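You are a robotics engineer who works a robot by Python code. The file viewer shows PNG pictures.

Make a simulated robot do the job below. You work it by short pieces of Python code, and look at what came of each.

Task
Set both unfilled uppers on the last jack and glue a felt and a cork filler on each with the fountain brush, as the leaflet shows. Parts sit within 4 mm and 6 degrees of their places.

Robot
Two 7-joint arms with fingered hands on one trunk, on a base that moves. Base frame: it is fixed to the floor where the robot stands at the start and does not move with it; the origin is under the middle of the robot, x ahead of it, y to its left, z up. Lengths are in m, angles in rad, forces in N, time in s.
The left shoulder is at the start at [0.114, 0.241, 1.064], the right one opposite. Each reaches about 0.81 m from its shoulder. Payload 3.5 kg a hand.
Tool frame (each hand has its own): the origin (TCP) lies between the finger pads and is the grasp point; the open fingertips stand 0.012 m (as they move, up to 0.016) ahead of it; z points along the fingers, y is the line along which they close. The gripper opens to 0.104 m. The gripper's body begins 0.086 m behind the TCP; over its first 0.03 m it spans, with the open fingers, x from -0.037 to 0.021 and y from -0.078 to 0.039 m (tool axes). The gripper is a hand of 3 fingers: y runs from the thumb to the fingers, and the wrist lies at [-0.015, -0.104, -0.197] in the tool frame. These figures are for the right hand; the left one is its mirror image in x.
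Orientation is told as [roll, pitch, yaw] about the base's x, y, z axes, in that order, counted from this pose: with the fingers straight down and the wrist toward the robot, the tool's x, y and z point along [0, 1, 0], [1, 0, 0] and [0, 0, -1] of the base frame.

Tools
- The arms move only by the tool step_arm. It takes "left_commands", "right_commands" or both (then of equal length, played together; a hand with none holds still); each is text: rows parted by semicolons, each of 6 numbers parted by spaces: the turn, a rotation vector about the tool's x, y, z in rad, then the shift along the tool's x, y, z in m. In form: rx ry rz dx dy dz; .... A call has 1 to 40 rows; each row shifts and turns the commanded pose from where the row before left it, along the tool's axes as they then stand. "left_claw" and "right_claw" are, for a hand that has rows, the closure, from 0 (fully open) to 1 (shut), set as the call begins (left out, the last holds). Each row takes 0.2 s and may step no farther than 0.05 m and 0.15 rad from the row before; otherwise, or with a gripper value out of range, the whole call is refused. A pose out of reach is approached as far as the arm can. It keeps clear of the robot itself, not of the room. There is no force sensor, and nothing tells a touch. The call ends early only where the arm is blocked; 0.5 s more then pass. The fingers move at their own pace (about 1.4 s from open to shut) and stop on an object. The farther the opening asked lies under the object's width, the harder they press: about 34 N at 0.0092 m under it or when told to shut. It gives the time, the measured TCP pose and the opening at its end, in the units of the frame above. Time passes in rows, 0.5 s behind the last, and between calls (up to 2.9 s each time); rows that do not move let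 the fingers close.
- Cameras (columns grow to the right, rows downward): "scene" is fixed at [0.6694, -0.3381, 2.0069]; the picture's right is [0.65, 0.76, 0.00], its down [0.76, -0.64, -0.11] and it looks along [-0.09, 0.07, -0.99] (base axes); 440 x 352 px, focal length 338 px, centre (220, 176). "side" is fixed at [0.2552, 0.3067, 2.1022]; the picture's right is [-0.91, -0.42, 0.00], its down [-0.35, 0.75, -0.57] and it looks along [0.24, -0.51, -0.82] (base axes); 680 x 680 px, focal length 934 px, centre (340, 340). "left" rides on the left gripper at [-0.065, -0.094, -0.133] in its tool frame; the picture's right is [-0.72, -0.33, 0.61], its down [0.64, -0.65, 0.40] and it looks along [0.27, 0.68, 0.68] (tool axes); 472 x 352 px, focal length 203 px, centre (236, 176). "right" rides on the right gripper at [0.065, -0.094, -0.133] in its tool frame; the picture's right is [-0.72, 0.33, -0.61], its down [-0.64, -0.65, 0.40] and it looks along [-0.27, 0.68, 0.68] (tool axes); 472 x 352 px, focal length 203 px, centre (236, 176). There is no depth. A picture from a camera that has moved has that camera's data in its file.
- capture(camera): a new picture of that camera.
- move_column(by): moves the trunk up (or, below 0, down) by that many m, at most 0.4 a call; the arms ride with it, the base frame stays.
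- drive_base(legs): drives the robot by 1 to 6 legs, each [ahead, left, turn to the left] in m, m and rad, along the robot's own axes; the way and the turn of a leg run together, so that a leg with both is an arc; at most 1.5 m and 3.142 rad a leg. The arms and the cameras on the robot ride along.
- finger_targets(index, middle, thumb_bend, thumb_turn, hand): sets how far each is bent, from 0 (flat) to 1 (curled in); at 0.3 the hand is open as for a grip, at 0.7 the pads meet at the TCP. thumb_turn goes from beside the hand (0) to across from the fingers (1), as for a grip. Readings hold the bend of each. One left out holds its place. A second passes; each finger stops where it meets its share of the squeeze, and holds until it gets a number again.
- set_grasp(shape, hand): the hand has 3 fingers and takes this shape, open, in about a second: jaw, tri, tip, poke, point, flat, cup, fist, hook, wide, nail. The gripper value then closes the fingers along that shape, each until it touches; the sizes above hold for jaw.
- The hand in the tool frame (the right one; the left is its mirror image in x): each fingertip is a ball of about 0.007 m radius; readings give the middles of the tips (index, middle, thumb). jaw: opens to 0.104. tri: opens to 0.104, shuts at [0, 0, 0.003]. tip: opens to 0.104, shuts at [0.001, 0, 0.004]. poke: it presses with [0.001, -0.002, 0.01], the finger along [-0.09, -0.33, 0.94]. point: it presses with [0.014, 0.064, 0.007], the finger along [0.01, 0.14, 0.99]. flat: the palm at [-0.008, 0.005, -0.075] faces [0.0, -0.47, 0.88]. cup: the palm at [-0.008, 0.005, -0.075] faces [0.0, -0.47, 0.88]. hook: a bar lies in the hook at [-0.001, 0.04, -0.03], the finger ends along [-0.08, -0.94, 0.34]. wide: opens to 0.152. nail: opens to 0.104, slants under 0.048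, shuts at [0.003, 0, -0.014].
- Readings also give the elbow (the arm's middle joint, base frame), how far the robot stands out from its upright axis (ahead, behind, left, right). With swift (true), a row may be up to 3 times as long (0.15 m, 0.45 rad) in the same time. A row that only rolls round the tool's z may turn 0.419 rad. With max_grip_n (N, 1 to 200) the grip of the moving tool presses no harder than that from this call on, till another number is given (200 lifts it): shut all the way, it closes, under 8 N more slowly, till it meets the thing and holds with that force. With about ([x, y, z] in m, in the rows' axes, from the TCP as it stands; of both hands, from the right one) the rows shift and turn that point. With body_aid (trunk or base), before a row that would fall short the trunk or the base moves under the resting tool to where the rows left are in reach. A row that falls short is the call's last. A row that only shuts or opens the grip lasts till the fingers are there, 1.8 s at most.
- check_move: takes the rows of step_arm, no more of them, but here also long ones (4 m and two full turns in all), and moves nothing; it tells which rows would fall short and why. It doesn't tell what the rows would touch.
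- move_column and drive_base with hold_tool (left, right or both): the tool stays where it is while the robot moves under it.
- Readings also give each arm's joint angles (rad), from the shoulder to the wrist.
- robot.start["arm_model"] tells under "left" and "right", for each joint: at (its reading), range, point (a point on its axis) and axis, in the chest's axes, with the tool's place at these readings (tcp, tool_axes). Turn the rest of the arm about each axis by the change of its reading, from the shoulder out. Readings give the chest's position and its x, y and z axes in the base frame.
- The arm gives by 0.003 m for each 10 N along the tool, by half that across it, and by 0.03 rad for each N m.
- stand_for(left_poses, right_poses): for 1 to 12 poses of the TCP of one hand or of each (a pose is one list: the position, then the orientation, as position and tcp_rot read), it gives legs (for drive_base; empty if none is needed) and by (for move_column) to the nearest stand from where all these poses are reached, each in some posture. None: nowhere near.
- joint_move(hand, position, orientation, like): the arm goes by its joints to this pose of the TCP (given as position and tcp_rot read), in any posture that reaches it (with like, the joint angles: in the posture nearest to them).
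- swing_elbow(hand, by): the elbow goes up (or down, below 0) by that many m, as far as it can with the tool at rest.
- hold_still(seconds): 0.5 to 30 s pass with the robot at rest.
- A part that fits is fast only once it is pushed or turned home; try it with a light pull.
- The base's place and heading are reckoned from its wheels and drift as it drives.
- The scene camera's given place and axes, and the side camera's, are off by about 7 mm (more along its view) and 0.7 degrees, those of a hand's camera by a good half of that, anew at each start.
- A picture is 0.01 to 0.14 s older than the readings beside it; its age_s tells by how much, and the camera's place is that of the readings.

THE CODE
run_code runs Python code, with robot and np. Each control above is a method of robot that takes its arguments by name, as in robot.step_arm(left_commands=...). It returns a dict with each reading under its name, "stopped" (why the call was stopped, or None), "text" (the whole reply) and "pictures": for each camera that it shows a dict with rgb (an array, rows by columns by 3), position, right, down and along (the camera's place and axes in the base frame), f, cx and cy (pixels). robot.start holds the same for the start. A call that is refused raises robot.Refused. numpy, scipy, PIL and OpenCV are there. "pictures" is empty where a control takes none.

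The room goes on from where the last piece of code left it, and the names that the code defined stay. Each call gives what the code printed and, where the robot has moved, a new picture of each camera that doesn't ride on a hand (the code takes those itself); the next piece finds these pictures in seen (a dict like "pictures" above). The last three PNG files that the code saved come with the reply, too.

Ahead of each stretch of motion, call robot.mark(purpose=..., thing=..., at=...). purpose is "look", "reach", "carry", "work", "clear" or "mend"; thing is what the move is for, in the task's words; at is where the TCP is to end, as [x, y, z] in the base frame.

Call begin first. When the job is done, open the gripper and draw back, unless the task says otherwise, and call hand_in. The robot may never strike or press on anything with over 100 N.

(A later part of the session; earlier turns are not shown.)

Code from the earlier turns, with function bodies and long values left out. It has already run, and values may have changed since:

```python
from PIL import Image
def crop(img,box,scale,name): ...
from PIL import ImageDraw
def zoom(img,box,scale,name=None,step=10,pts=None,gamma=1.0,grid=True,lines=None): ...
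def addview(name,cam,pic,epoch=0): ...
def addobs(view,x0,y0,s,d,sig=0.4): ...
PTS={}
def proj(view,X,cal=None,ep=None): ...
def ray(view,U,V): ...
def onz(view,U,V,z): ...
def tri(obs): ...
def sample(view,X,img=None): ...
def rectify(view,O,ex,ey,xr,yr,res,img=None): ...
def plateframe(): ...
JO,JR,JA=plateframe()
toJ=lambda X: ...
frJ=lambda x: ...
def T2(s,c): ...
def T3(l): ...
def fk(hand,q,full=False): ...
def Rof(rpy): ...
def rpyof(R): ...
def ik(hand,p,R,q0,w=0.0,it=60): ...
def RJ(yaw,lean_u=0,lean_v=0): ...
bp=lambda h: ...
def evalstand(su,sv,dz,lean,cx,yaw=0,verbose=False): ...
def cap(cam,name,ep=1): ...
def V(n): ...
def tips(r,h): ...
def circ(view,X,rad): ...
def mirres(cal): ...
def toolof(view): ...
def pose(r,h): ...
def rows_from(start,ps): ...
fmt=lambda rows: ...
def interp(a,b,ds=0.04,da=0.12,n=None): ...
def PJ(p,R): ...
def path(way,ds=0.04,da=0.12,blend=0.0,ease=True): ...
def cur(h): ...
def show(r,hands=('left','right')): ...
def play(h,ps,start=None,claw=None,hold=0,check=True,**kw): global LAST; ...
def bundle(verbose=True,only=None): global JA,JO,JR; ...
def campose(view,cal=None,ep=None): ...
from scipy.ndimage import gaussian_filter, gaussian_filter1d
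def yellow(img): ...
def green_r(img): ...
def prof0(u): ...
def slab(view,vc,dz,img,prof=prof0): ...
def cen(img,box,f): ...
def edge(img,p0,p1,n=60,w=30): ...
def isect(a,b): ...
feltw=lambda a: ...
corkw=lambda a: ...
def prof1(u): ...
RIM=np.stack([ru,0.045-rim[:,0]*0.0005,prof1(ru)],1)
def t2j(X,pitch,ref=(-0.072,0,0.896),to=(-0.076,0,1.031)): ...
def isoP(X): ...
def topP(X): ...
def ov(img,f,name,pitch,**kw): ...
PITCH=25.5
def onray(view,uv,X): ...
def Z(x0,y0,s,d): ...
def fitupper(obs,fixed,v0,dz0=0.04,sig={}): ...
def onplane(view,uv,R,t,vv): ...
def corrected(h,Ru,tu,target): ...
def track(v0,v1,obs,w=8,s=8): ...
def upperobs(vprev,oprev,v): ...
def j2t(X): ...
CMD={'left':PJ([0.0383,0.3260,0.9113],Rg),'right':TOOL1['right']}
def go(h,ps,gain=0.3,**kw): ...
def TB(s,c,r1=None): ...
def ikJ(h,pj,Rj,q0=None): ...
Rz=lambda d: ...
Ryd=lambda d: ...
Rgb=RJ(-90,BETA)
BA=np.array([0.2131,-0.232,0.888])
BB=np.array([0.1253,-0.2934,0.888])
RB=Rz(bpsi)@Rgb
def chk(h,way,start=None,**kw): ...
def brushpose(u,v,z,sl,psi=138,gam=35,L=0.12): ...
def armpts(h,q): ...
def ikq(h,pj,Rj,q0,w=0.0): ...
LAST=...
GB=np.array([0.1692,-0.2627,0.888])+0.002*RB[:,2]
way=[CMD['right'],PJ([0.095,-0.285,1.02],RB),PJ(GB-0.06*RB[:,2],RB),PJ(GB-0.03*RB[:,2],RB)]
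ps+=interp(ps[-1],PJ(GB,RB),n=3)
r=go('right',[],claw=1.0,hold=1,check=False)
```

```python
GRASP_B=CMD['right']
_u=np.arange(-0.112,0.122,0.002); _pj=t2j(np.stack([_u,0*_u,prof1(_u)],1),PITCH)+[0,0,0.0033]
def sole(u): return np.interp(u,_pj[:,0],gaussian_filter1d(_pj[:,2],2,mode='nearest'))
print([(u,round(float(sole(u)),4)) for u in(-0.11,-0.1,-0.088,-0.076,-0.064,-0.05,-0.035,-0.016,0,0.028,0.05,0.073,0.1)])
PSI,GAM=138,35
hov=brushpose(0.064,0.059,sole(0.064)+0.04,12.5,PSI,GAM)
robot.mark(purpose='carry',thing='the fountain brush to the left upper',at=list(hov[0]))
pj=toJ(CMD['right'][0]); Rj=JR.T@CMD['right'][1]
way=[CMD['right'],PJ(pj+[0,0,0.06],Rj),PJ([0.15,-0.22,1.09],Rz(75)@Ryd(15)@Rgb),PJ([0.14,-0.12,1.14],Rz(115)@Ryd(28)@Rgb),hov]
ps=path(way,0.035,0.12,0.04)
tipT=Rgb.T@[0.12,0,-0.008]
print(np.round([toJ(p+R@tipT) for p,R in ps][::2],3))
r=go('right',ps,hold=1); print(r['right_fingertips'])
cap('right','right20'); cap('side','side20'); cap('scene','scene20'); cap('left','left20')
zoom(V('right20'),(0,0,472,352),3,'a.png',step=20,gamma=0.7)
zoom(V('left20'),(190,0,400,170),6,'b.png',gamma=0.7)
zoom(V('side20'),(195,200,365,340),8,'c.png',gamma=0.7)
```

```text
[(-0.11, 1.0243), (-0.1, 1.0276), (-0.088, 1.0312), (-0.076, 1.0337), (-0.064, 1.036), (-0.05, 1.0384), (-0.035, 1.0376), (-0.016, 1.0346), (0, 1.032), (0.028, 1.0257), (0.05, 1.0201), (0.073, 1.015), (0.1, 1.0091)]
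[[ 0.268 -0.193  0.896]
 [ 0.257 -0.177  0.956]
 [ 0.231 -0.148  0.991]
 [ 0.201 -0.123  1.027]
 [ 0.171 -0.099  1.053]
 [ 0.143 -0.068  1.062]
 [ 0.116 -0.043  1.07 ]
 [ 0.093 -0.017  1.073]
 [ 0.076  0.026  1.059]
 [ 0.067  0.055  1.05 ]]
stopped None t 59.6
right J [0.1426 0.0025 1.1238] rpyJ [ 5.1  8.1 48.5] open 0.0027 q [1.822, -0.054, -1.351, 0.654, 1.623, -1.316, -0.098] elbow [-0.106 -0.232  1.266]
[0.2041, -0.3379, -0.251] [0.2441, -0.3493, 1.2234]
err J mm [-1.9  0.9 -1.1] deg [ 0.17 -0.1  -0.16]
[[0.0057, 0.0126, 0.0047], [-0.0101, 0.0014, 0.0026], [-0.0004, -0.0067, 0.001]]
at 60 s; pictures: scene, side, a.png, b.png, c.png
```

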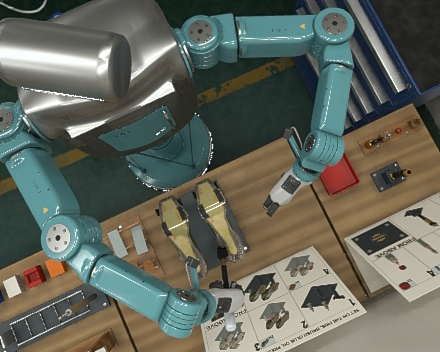

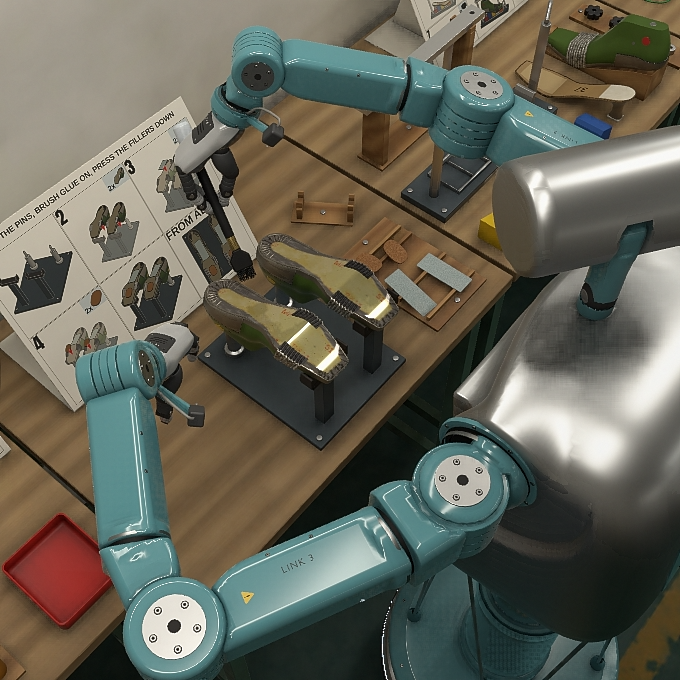

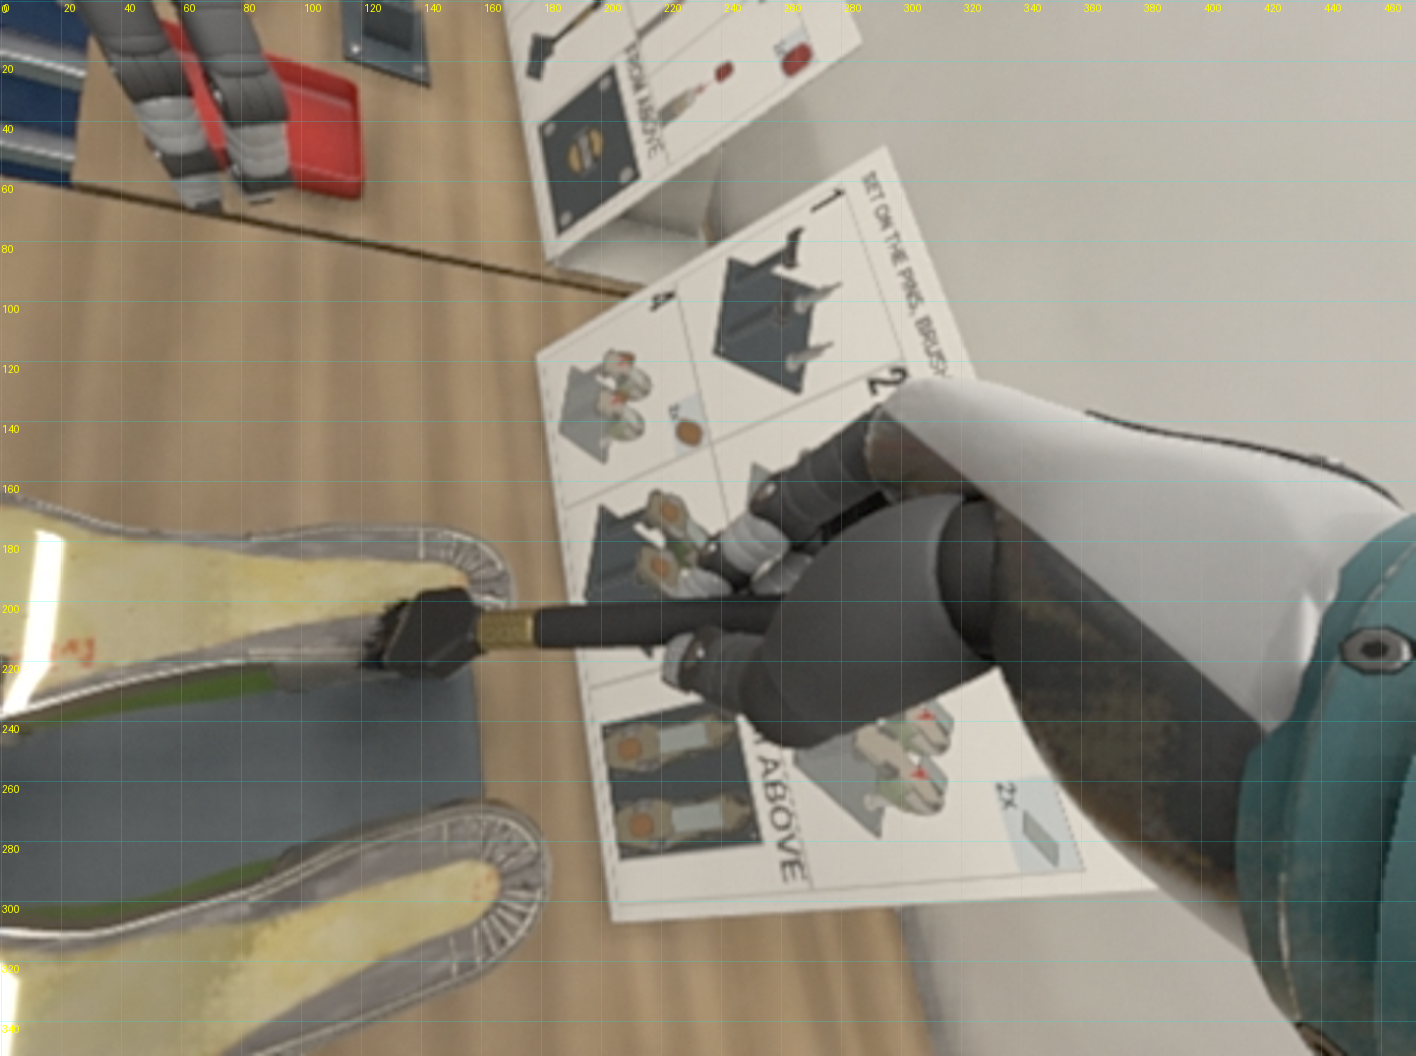

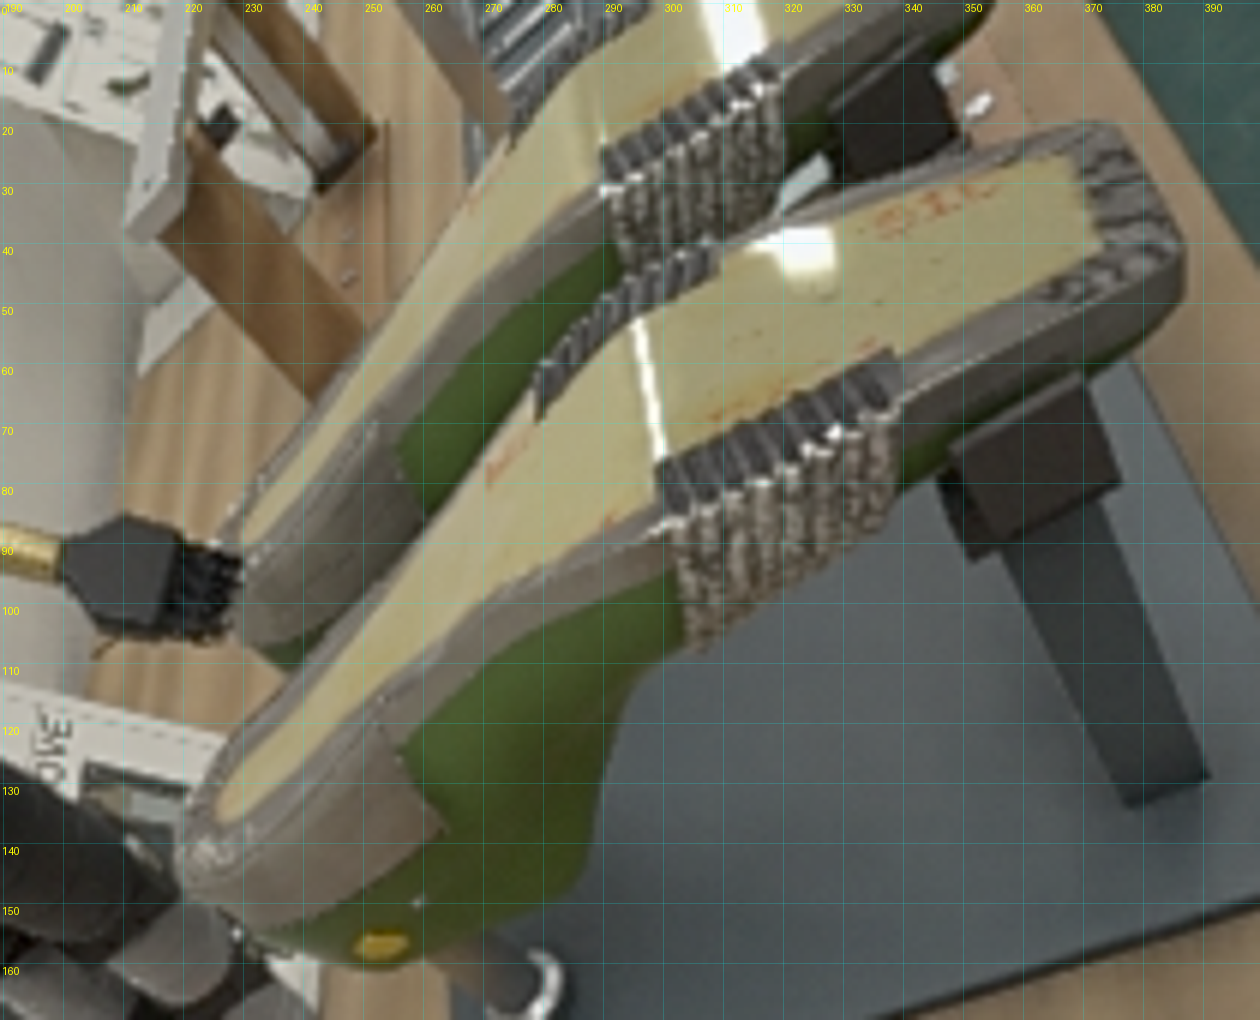

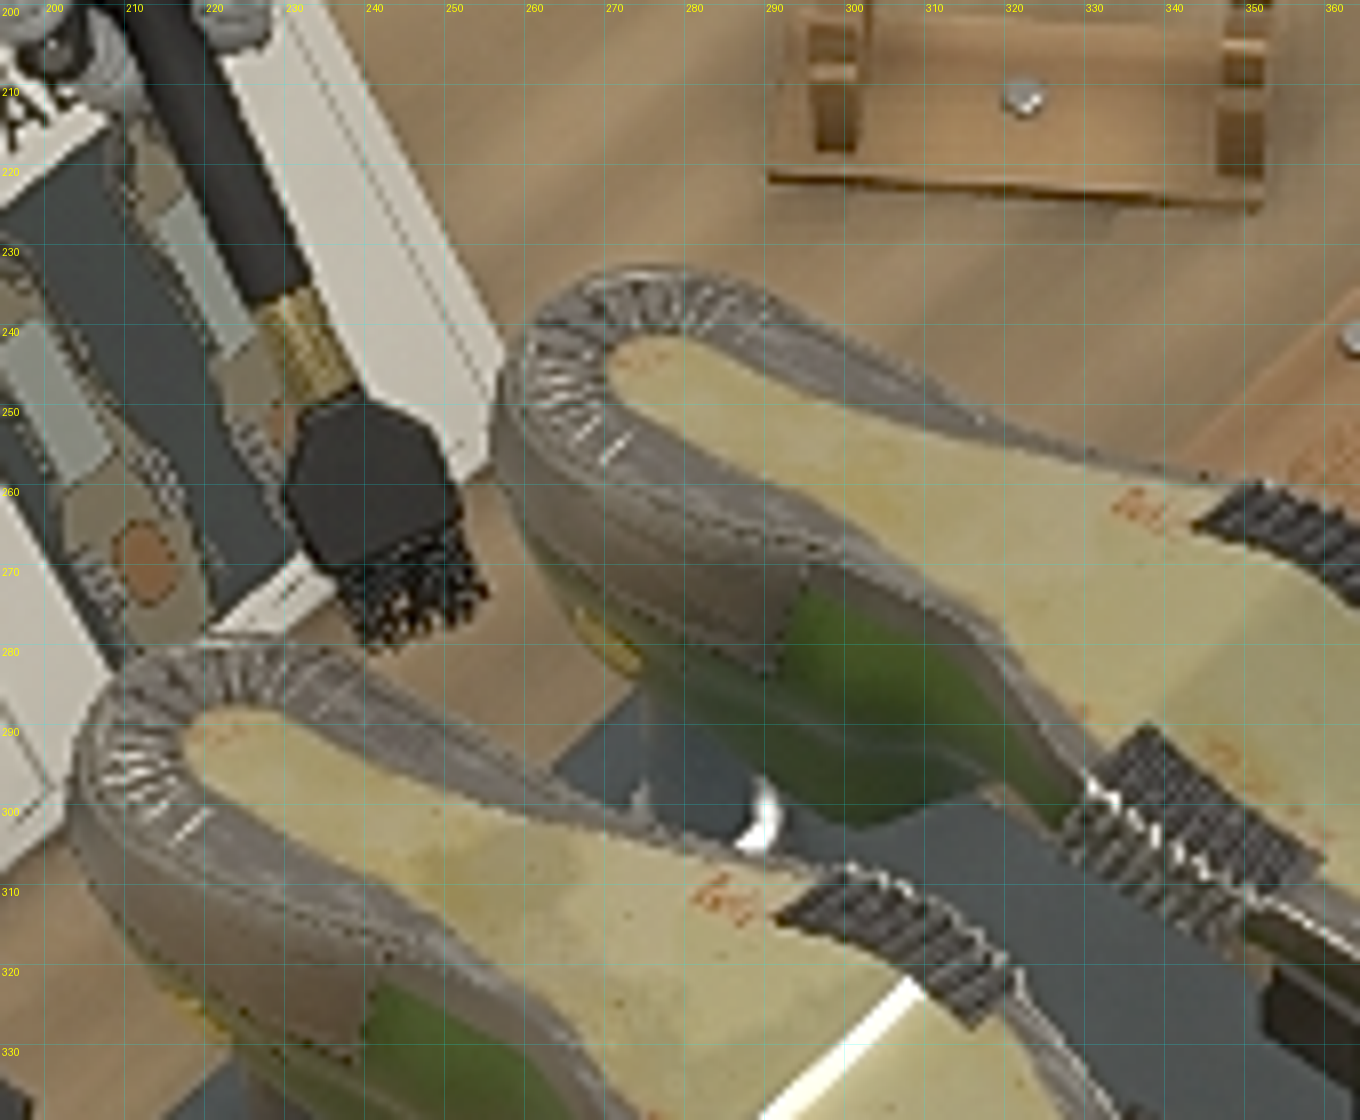

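```python
zoom(V('right20'),(100,170,240,310),9,'a.png',gamma=0.6,pts=[proj('right20',PTS[k])-0.5 for k in('jLh','jRh')])
zoom(V('left20'),(160,60,250,150),12,'b.png',gamma=0.6,pts=[proj('left20',PTS[k])-0.5 for k in('jLh','jRh')])
zoom(V('scene20'),(205,245,250,295),20,'c.png',gamma=0.6)
```

```text
at 60 s; pictures: a.png, b.png, c.png
```

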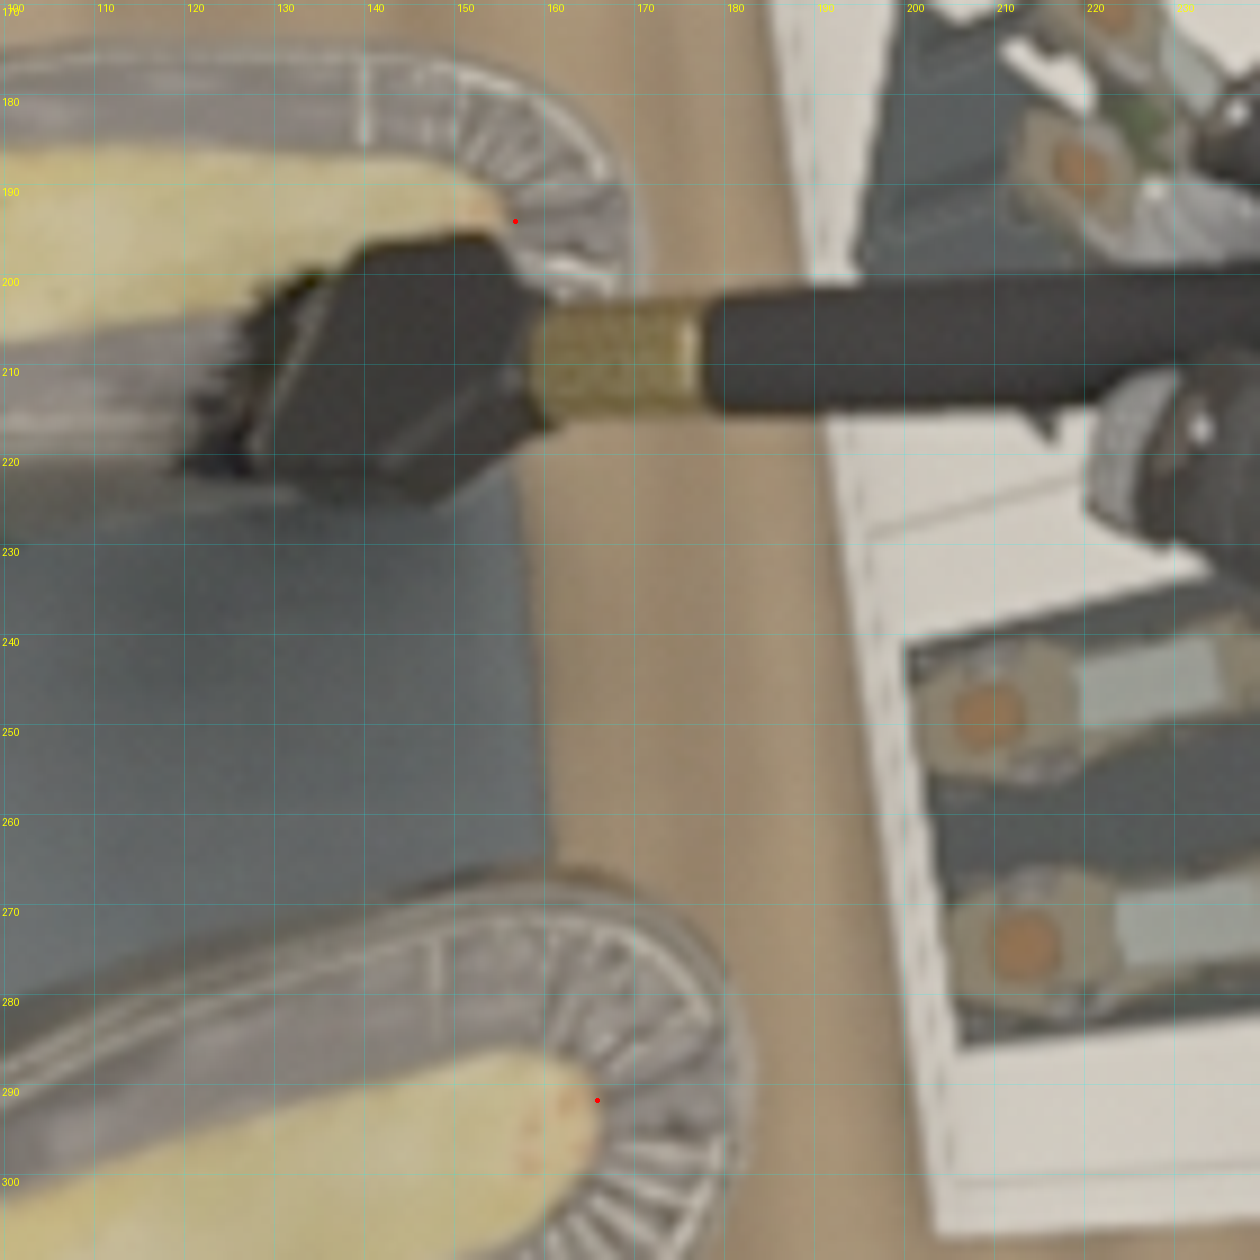

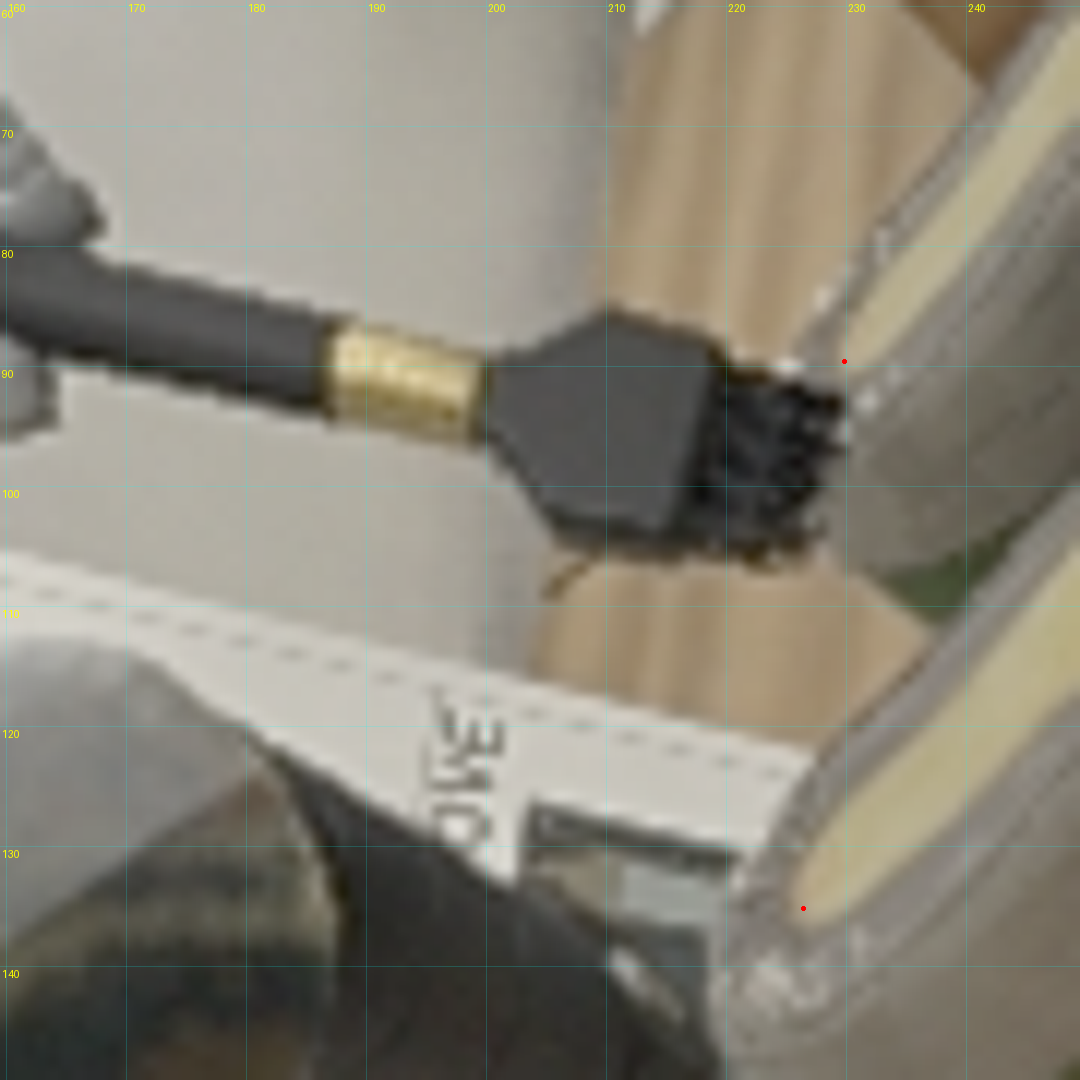

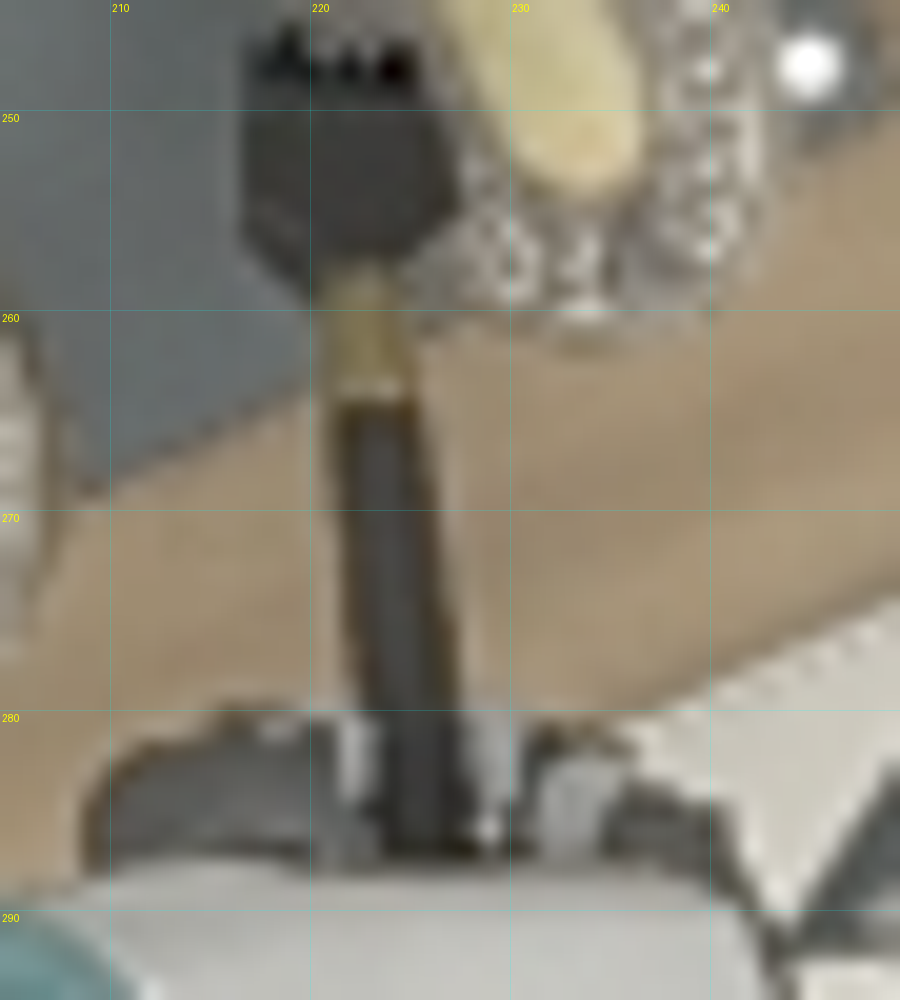

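```python
def triZ(**kw):
    o=[(v,ZB[v][0]+X/ZB[v][2],ZB[v][1]+Y/ZB[v][2]) for v,(X,Y) in kw.items()]; X,r=tri(o); return toJ(X),r
ZB=dict(right20=(100,170,9),left20=(160,60,12),scene20=(205,245,20),side20=(195,200,8))
res={}
res['bA']=triZ(right20=(722,357),left20=(322,367),scene20=(378,395),side20=(279,293))
res['bH']=triZ(right20=(552,365),left20=(478,397),scene20=(358,262),side20=(326,396))
res['tip']=triZ(right20=(228,375),left20=(832,470),scene20=(330,35),side20=(428,618))
res['cA']=triZ(right20=(285,280),left20=(818,545),scene20=(412,35),side20=(372,645))
res['cB']=triZ(right20=(172,468),left20=(848,402),scene20=(248,40),side20=(485,595))
p,R=CMD['right']; pj=toJ(p); Rj=JR.T@R
for k,(X,r) in res.items(): print(k,np.round(X,4),r,'tool',np.round((X-pj)@Rj,4))
pm,Rm=toolof('right20'); print(toJ(pm),pj,toJ(cur('right')[0]))
ax=res['tip'][0]-res['bA'][0]; print(np.linalg.norm(ax)); ax/=np.linalg.norm(ax); print('axis',ax,'tool',ax@Rj,np.degrees(np.arctan2((ax@Rj)[2],(ax@Rj)[0])))
wd=res['cA'][0]-res['cB'][0]; print('width',wd,np.linalg.norm(wd),'tool',wd@Rj/np.linalg.norm(wd))
```

```text
bA [0.1076 0.0191 1.0899] [ 0.78 -1.47  2.18 -0.85 -0.34  1.29  0.79 -0.36] tool [ 0.0354 -0.0059  0.0392]
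bH [0.0937 0.0232 1.0753] [ 0.58 -1.31  1.62 -0.68 -0.19  1.62  0.95 -0.16] tool [ 0.047  -0.0099  0.0556]
tip [0.0651 0.0319 1.0422] [-0.01 -0.17 -0.44  0.22 -0.31  0.41  0.5   0.31] tool [ 0.0711 -0.0173  0.0924]
cA [0.0706 0.0423 1.0405] [-1.05  0.57 -1.39  1.08 -0.18  0.56 -0.09  0.06] tool [ 0.0738 -0.0058  0.0927]
cB [0.0599 0.0222 1.0434] [ 0.74 -0.5   0.41 -0.68 -0.22 -0.03  0.59  0.44] tool [ 0.0686 -0.0281  0.0925]
[0.14324486 0.00245212 1.12234787] [0.14390291 0.00180693 1.12456272] [0.14260684 0.00247057 1.1238    ]
0.06510213245643247
axis [-0.65187873  0.19635902 -0.73245973] tool [ 0.54884021 -0.17512792  0.81737668] 56.1200030695017
width [ 0.01075332  0.02007545 -0.00288925] 0.02295659927061442 tool [0.22674657 0.97393708 0.00570561]
at 60 s; pictures: none, as the robot has not moved
```

```python
RJ_=t2j(RIM,PITCH); 
def rimpts(v0,v1):
    u=np.interp(np.arange(0,len(RJ_)-0.99,0.25),np.arange(len(RJ_)),RJ_[:,0]); v=np.interp(np.arange(0,len(RJ_)-0.99,0.25),np.arange(len(RJ_)),RJ_[:,1])
    return frJ(np.stack([u,v+np.interp(u,[-0.12,0.104],[v0,v1]),sole(u)],1))
def soleimg(view,vc,dz=0,ur=(-0.13,0.13),hw=0.045,res=0.0003,img=None):
    uu=np.arange(ur[1],ur[0],-res)-res/2; vv=np.arange(hw,-hw,-res)-res/2
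    X=np.stack(np.broadcast_arrays(uu[:,None],vc+vv[None,:],(sole(uu)+dz)[:,None]),-1)
    return sample(view,frJ(X),img)
def grid(ims,name,marks=True,ur=(-0.13,0.13),hw=0.045,res=0.0003):
    im=Image.fromarray(np.hstack(ims)); d=ImageDraw.Draw(im); w=ims[0].shape[1]
    for i in range(len(ims)):
        P_=lambda u,v:(i*w+(hw-v)/res,(ur[1]-u)/res)
        if marks:
            d.line([P_(0.0284+a*0.0445,b*0.0175) for a,b in((1,1),(1,-1),(-1,-1),(-1,1),(1,1))],fill=(255,0,255))
            t=np.linspace(0,2*np.pi,40); d.line([P_(-0.0757+0.024*np.sign(np.cos(x))*abs(np.cos(x))**.8,0.0168*np.sign(np.sin(x))*abs(np.sin(x))**.8) for x in t],fill=(255,0,255))
    im.save(name)
grid([soleimg(v,0.059) for v in('side17','left17','right20','scene17')],'a.png')
grid([soleimg(v,-0.0568) for v in('side17','left15','right20','scene17')],'b.png')
zoom(V('left10'),(140,0,220,130),9,'c.png',gamma=0.7,lines=[proj('left10',rimpts(-0.0555,-0.0577))-0.5])
```

```text
at 60 s; pictures: a.png, b.png, c.png
```

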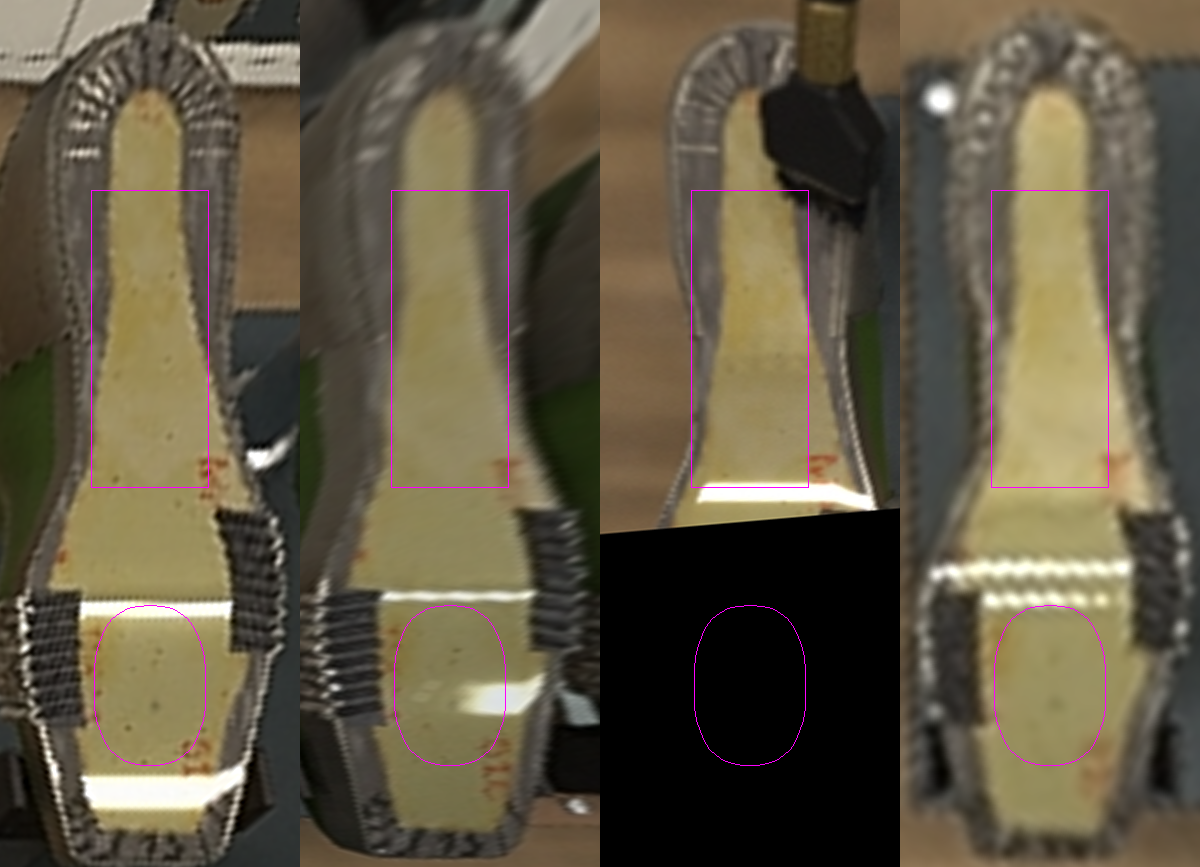

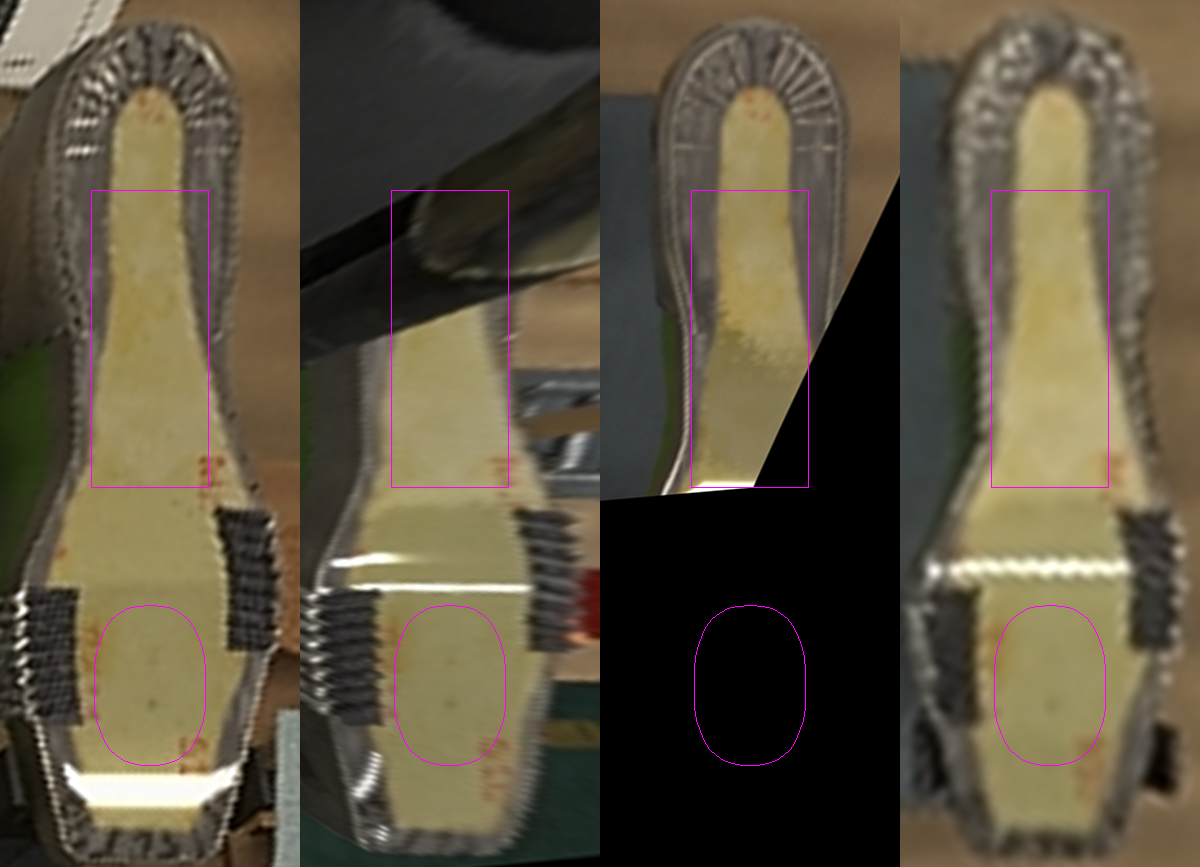

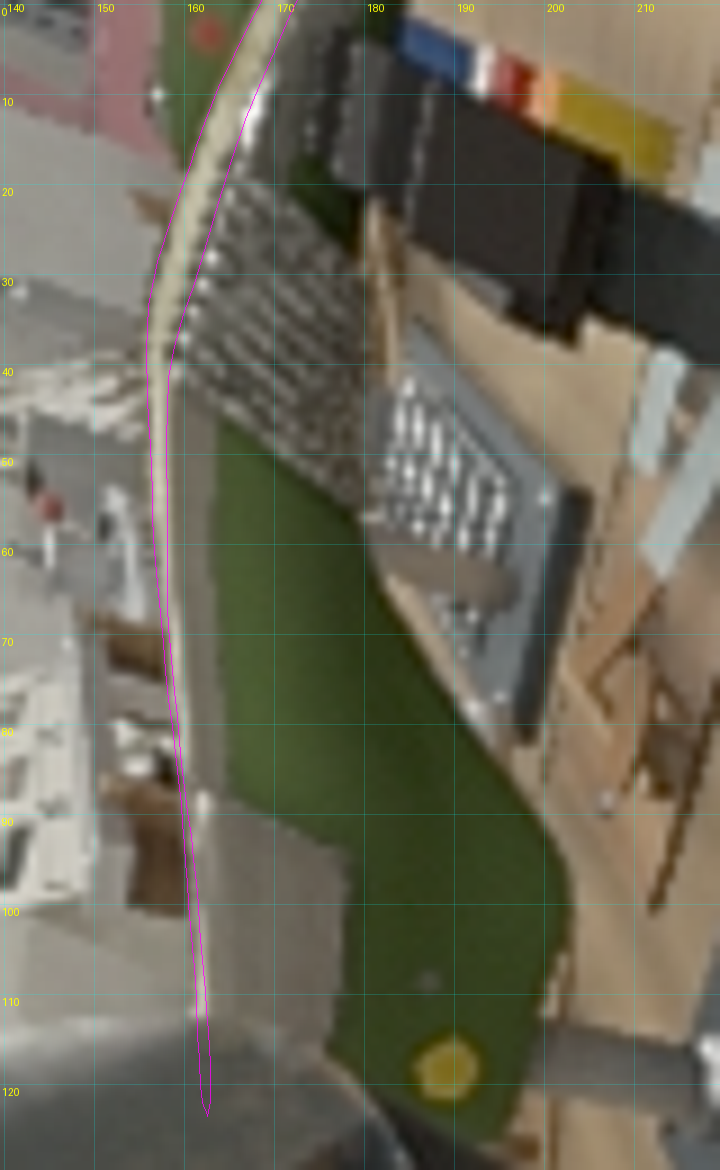

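```python
_z=gaussian_filter1d(_pj[:,2],2,mode='nearest')+np.interp(_pj[:,0],[-0.04,-0.016,0.0,0.07,0.11],[0,-0.0005,-0.0013,-0.0012,-0.001])
def sole(u): return np.interp(u,_pj[:,0],_z)
def setbrush(tip,axis,width):
    global TIPT,BT
    x=np.array(axis)/np.linalg.norm(axis); y=np.array(width)-x*(np.array(width)@x); y/=np.linalg.norm(y)
    TIPT=np.array(tip); BT=np.array([x,-y,np.cross(x,-y)]).T    # brush axes in the tool frame
setbrush([0.0711,-0.0176,0.0917],[0.549,-0.175,0.817],[0.2267,0.974,0.006])
print(np.round(Rj@BT,2))
def bpose(u,v,h,sl,psi=160,gam=45):
    B=Ryd(sl)@Rz(psi)@Ryd(gam-sl*np.cos(np.radians(psi))); R=B@BT.T
    return PJ(np.array([u,v,sole(u)+h])-R@TIPT,R)
def stroke(u0,u1,v,h,sl,step=0.008,**kw):
    n=int(np.ceil(abs(u1-u0)/step)); return [bpose(u,v,h,sl,**kw) for u in np.linspace(u0,u1,n+1)]
VL=0.059; H=0.0015
s1=stroke(-0.012,0.068,VL+0.006,H,12.5)
ps=path([CMD['right'],bpose(-0.005,VL+0.006,0.028,12.5),bpose(-0.016,VL+0.006,0.012,12.5)],0.025,0.1,0.015)
ps+=interp(ps[-1],s1[0],n=3)+s1[1:]
robot.mark(purpose='work',thing="glue on the left upper, at the felt filler's place",at=list(s1[-1][0]))
r=go('right',ps,gain=0.1); print(r['right_fingertips'])
cap('right','right21'); cap('side','side21'); cap('left','left21')
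zoom(V('right21'),(0,120,260,300),5,'a.png',gamma=0.7)
zoom(V('left21'),(190,30,340,170),8,'b.png',gamma=0.7)
zoom(V('side21'),(195,240,345,370),8,'c.png',gamma=0.7)
```

```text
[[-0.65 -0.44 -0.62]
 [ 0.2  -0.88  0.43]
 [-0.73  0.16  0.66]]
right hand would fall short: row 18 (row 18: the arm is stretched; short by 0.004 m and 0.0 rad; the last pose is in reach with the trunk moved by -0.05 m; with body_aid the robot looks for a place from which the rows are in reach)
right fingertips at the last pose, as now bent (base frame): [[0.824, -0.409, 1.09], [0.825, -0.429, 1.091], [0.813, -0.427, 1.094]]
Traceback (most recent call last):
  File "code60", line 20, in <module>
    r=go('right',ps,gain=0.1); print(r['right_fingertips'])
  File "code40", line 7, in go
    r=play(h,ps,start=CMD[h],**kw)
  File "code18", line 38, in play
    if not c['text'].startswith('every row'): print(c['text']); raise RuntimeError('not in reach')
                                                                ^^^^^^^^^^^^^^^^^^^^^^^^^^^^^^^^^^
RuntimeError: not in reach
at 60 s; pictures: scene, side
```

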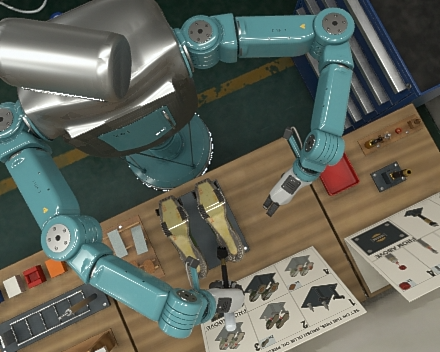

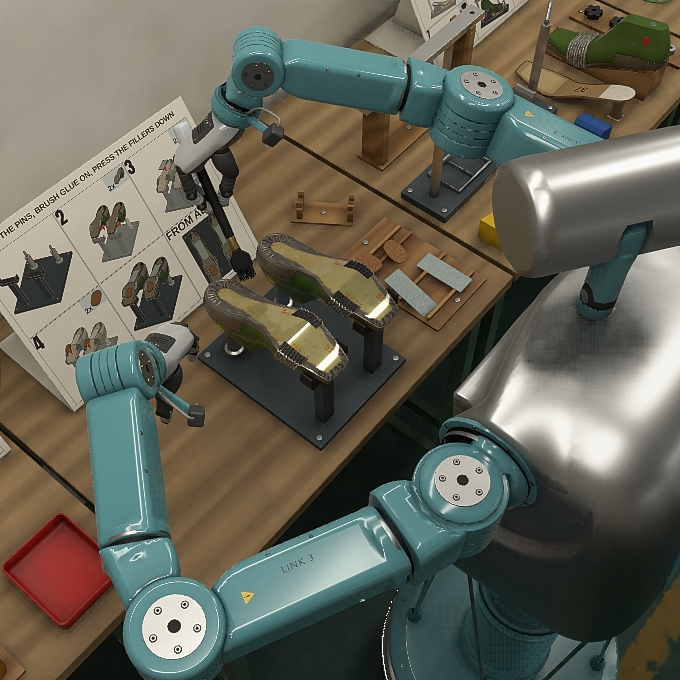

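```python
Cc=np.array(LAST['chest axes']).T; cc=np.array(LAST['chest position']); sh=cc+Cc@[0.02,-0.2405,0]
for psi in(160,150,140,130):
    print(psi,[round(float(np.linalg.norm((lambda t:t[0]+t[1]@[-0.015,-0.104,-0.197])(bpose(0.068,VL+0.006,H,12.5,psi,g))-sh)),3) for g in(35,45,55)])
KW=dict(psi=142,gam=45)
s1=stroke(-0.012,0.068,VL+0.006,H,12.5,**KW)
ps=path([CMD['right'],bpose(-0.005,VL+0.006,0.028,12.5,**KW),bpose(-0.016,VL+0.006,0.012,12.5,**KW)],0.025,0.1,0.015)
ps+=interp(ps[-1],s1[0],n=3)+s1[1:]
robot.mark(purpose='work',thing="glue on the left upper, at the felt filler's place",at=list(s1[-1][0]))
r=go('right',ps,gain=0.1); print(r['right_fingertips'])
cap('right','right21'); cap('side','side21'); cap('left','left21')
zoom(V('right21'),(0,120,260,300),5,'a.png',gamma=0.7)
zoom(V('left21'),(190,30,340,170),8,'b.png',gamma=0.7)
zoom(V('side21'),(195,240,345,370),8,'c.png',gamma=0.7)
```

```text
160 [0.619, 0.587, 0.555]
150 [0.595, 0.57, 0.546]
140 [0.572, 0.555, 0.538]
130 [0.548, 0.54, 0.532]
stopped None t 63.7
right J [0.1394 0.0168 1.0933] rpyJ [ 8.3  7.8 38.2] open 0.0021 q [1.747, -0.009, -1.368, 0.808, 1.518, -1.236, 0.204] elbow [-0.099 -0.249  1.247]
[0.2041, -0.3379, -0.251] [0.2442, -0.3485, 1.2276]
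err J mm [-2.2  0.4 -0.5] deg [0.01 0.11 0.3 ]
[[0.0057, 0.0126, 0.0047], [-0.0111, 0.0017, 0.0024], [0.0011, -0.0074, 0.0022]]
at 64 s; pictures: scene, side, a.png, b.png, c.png
```

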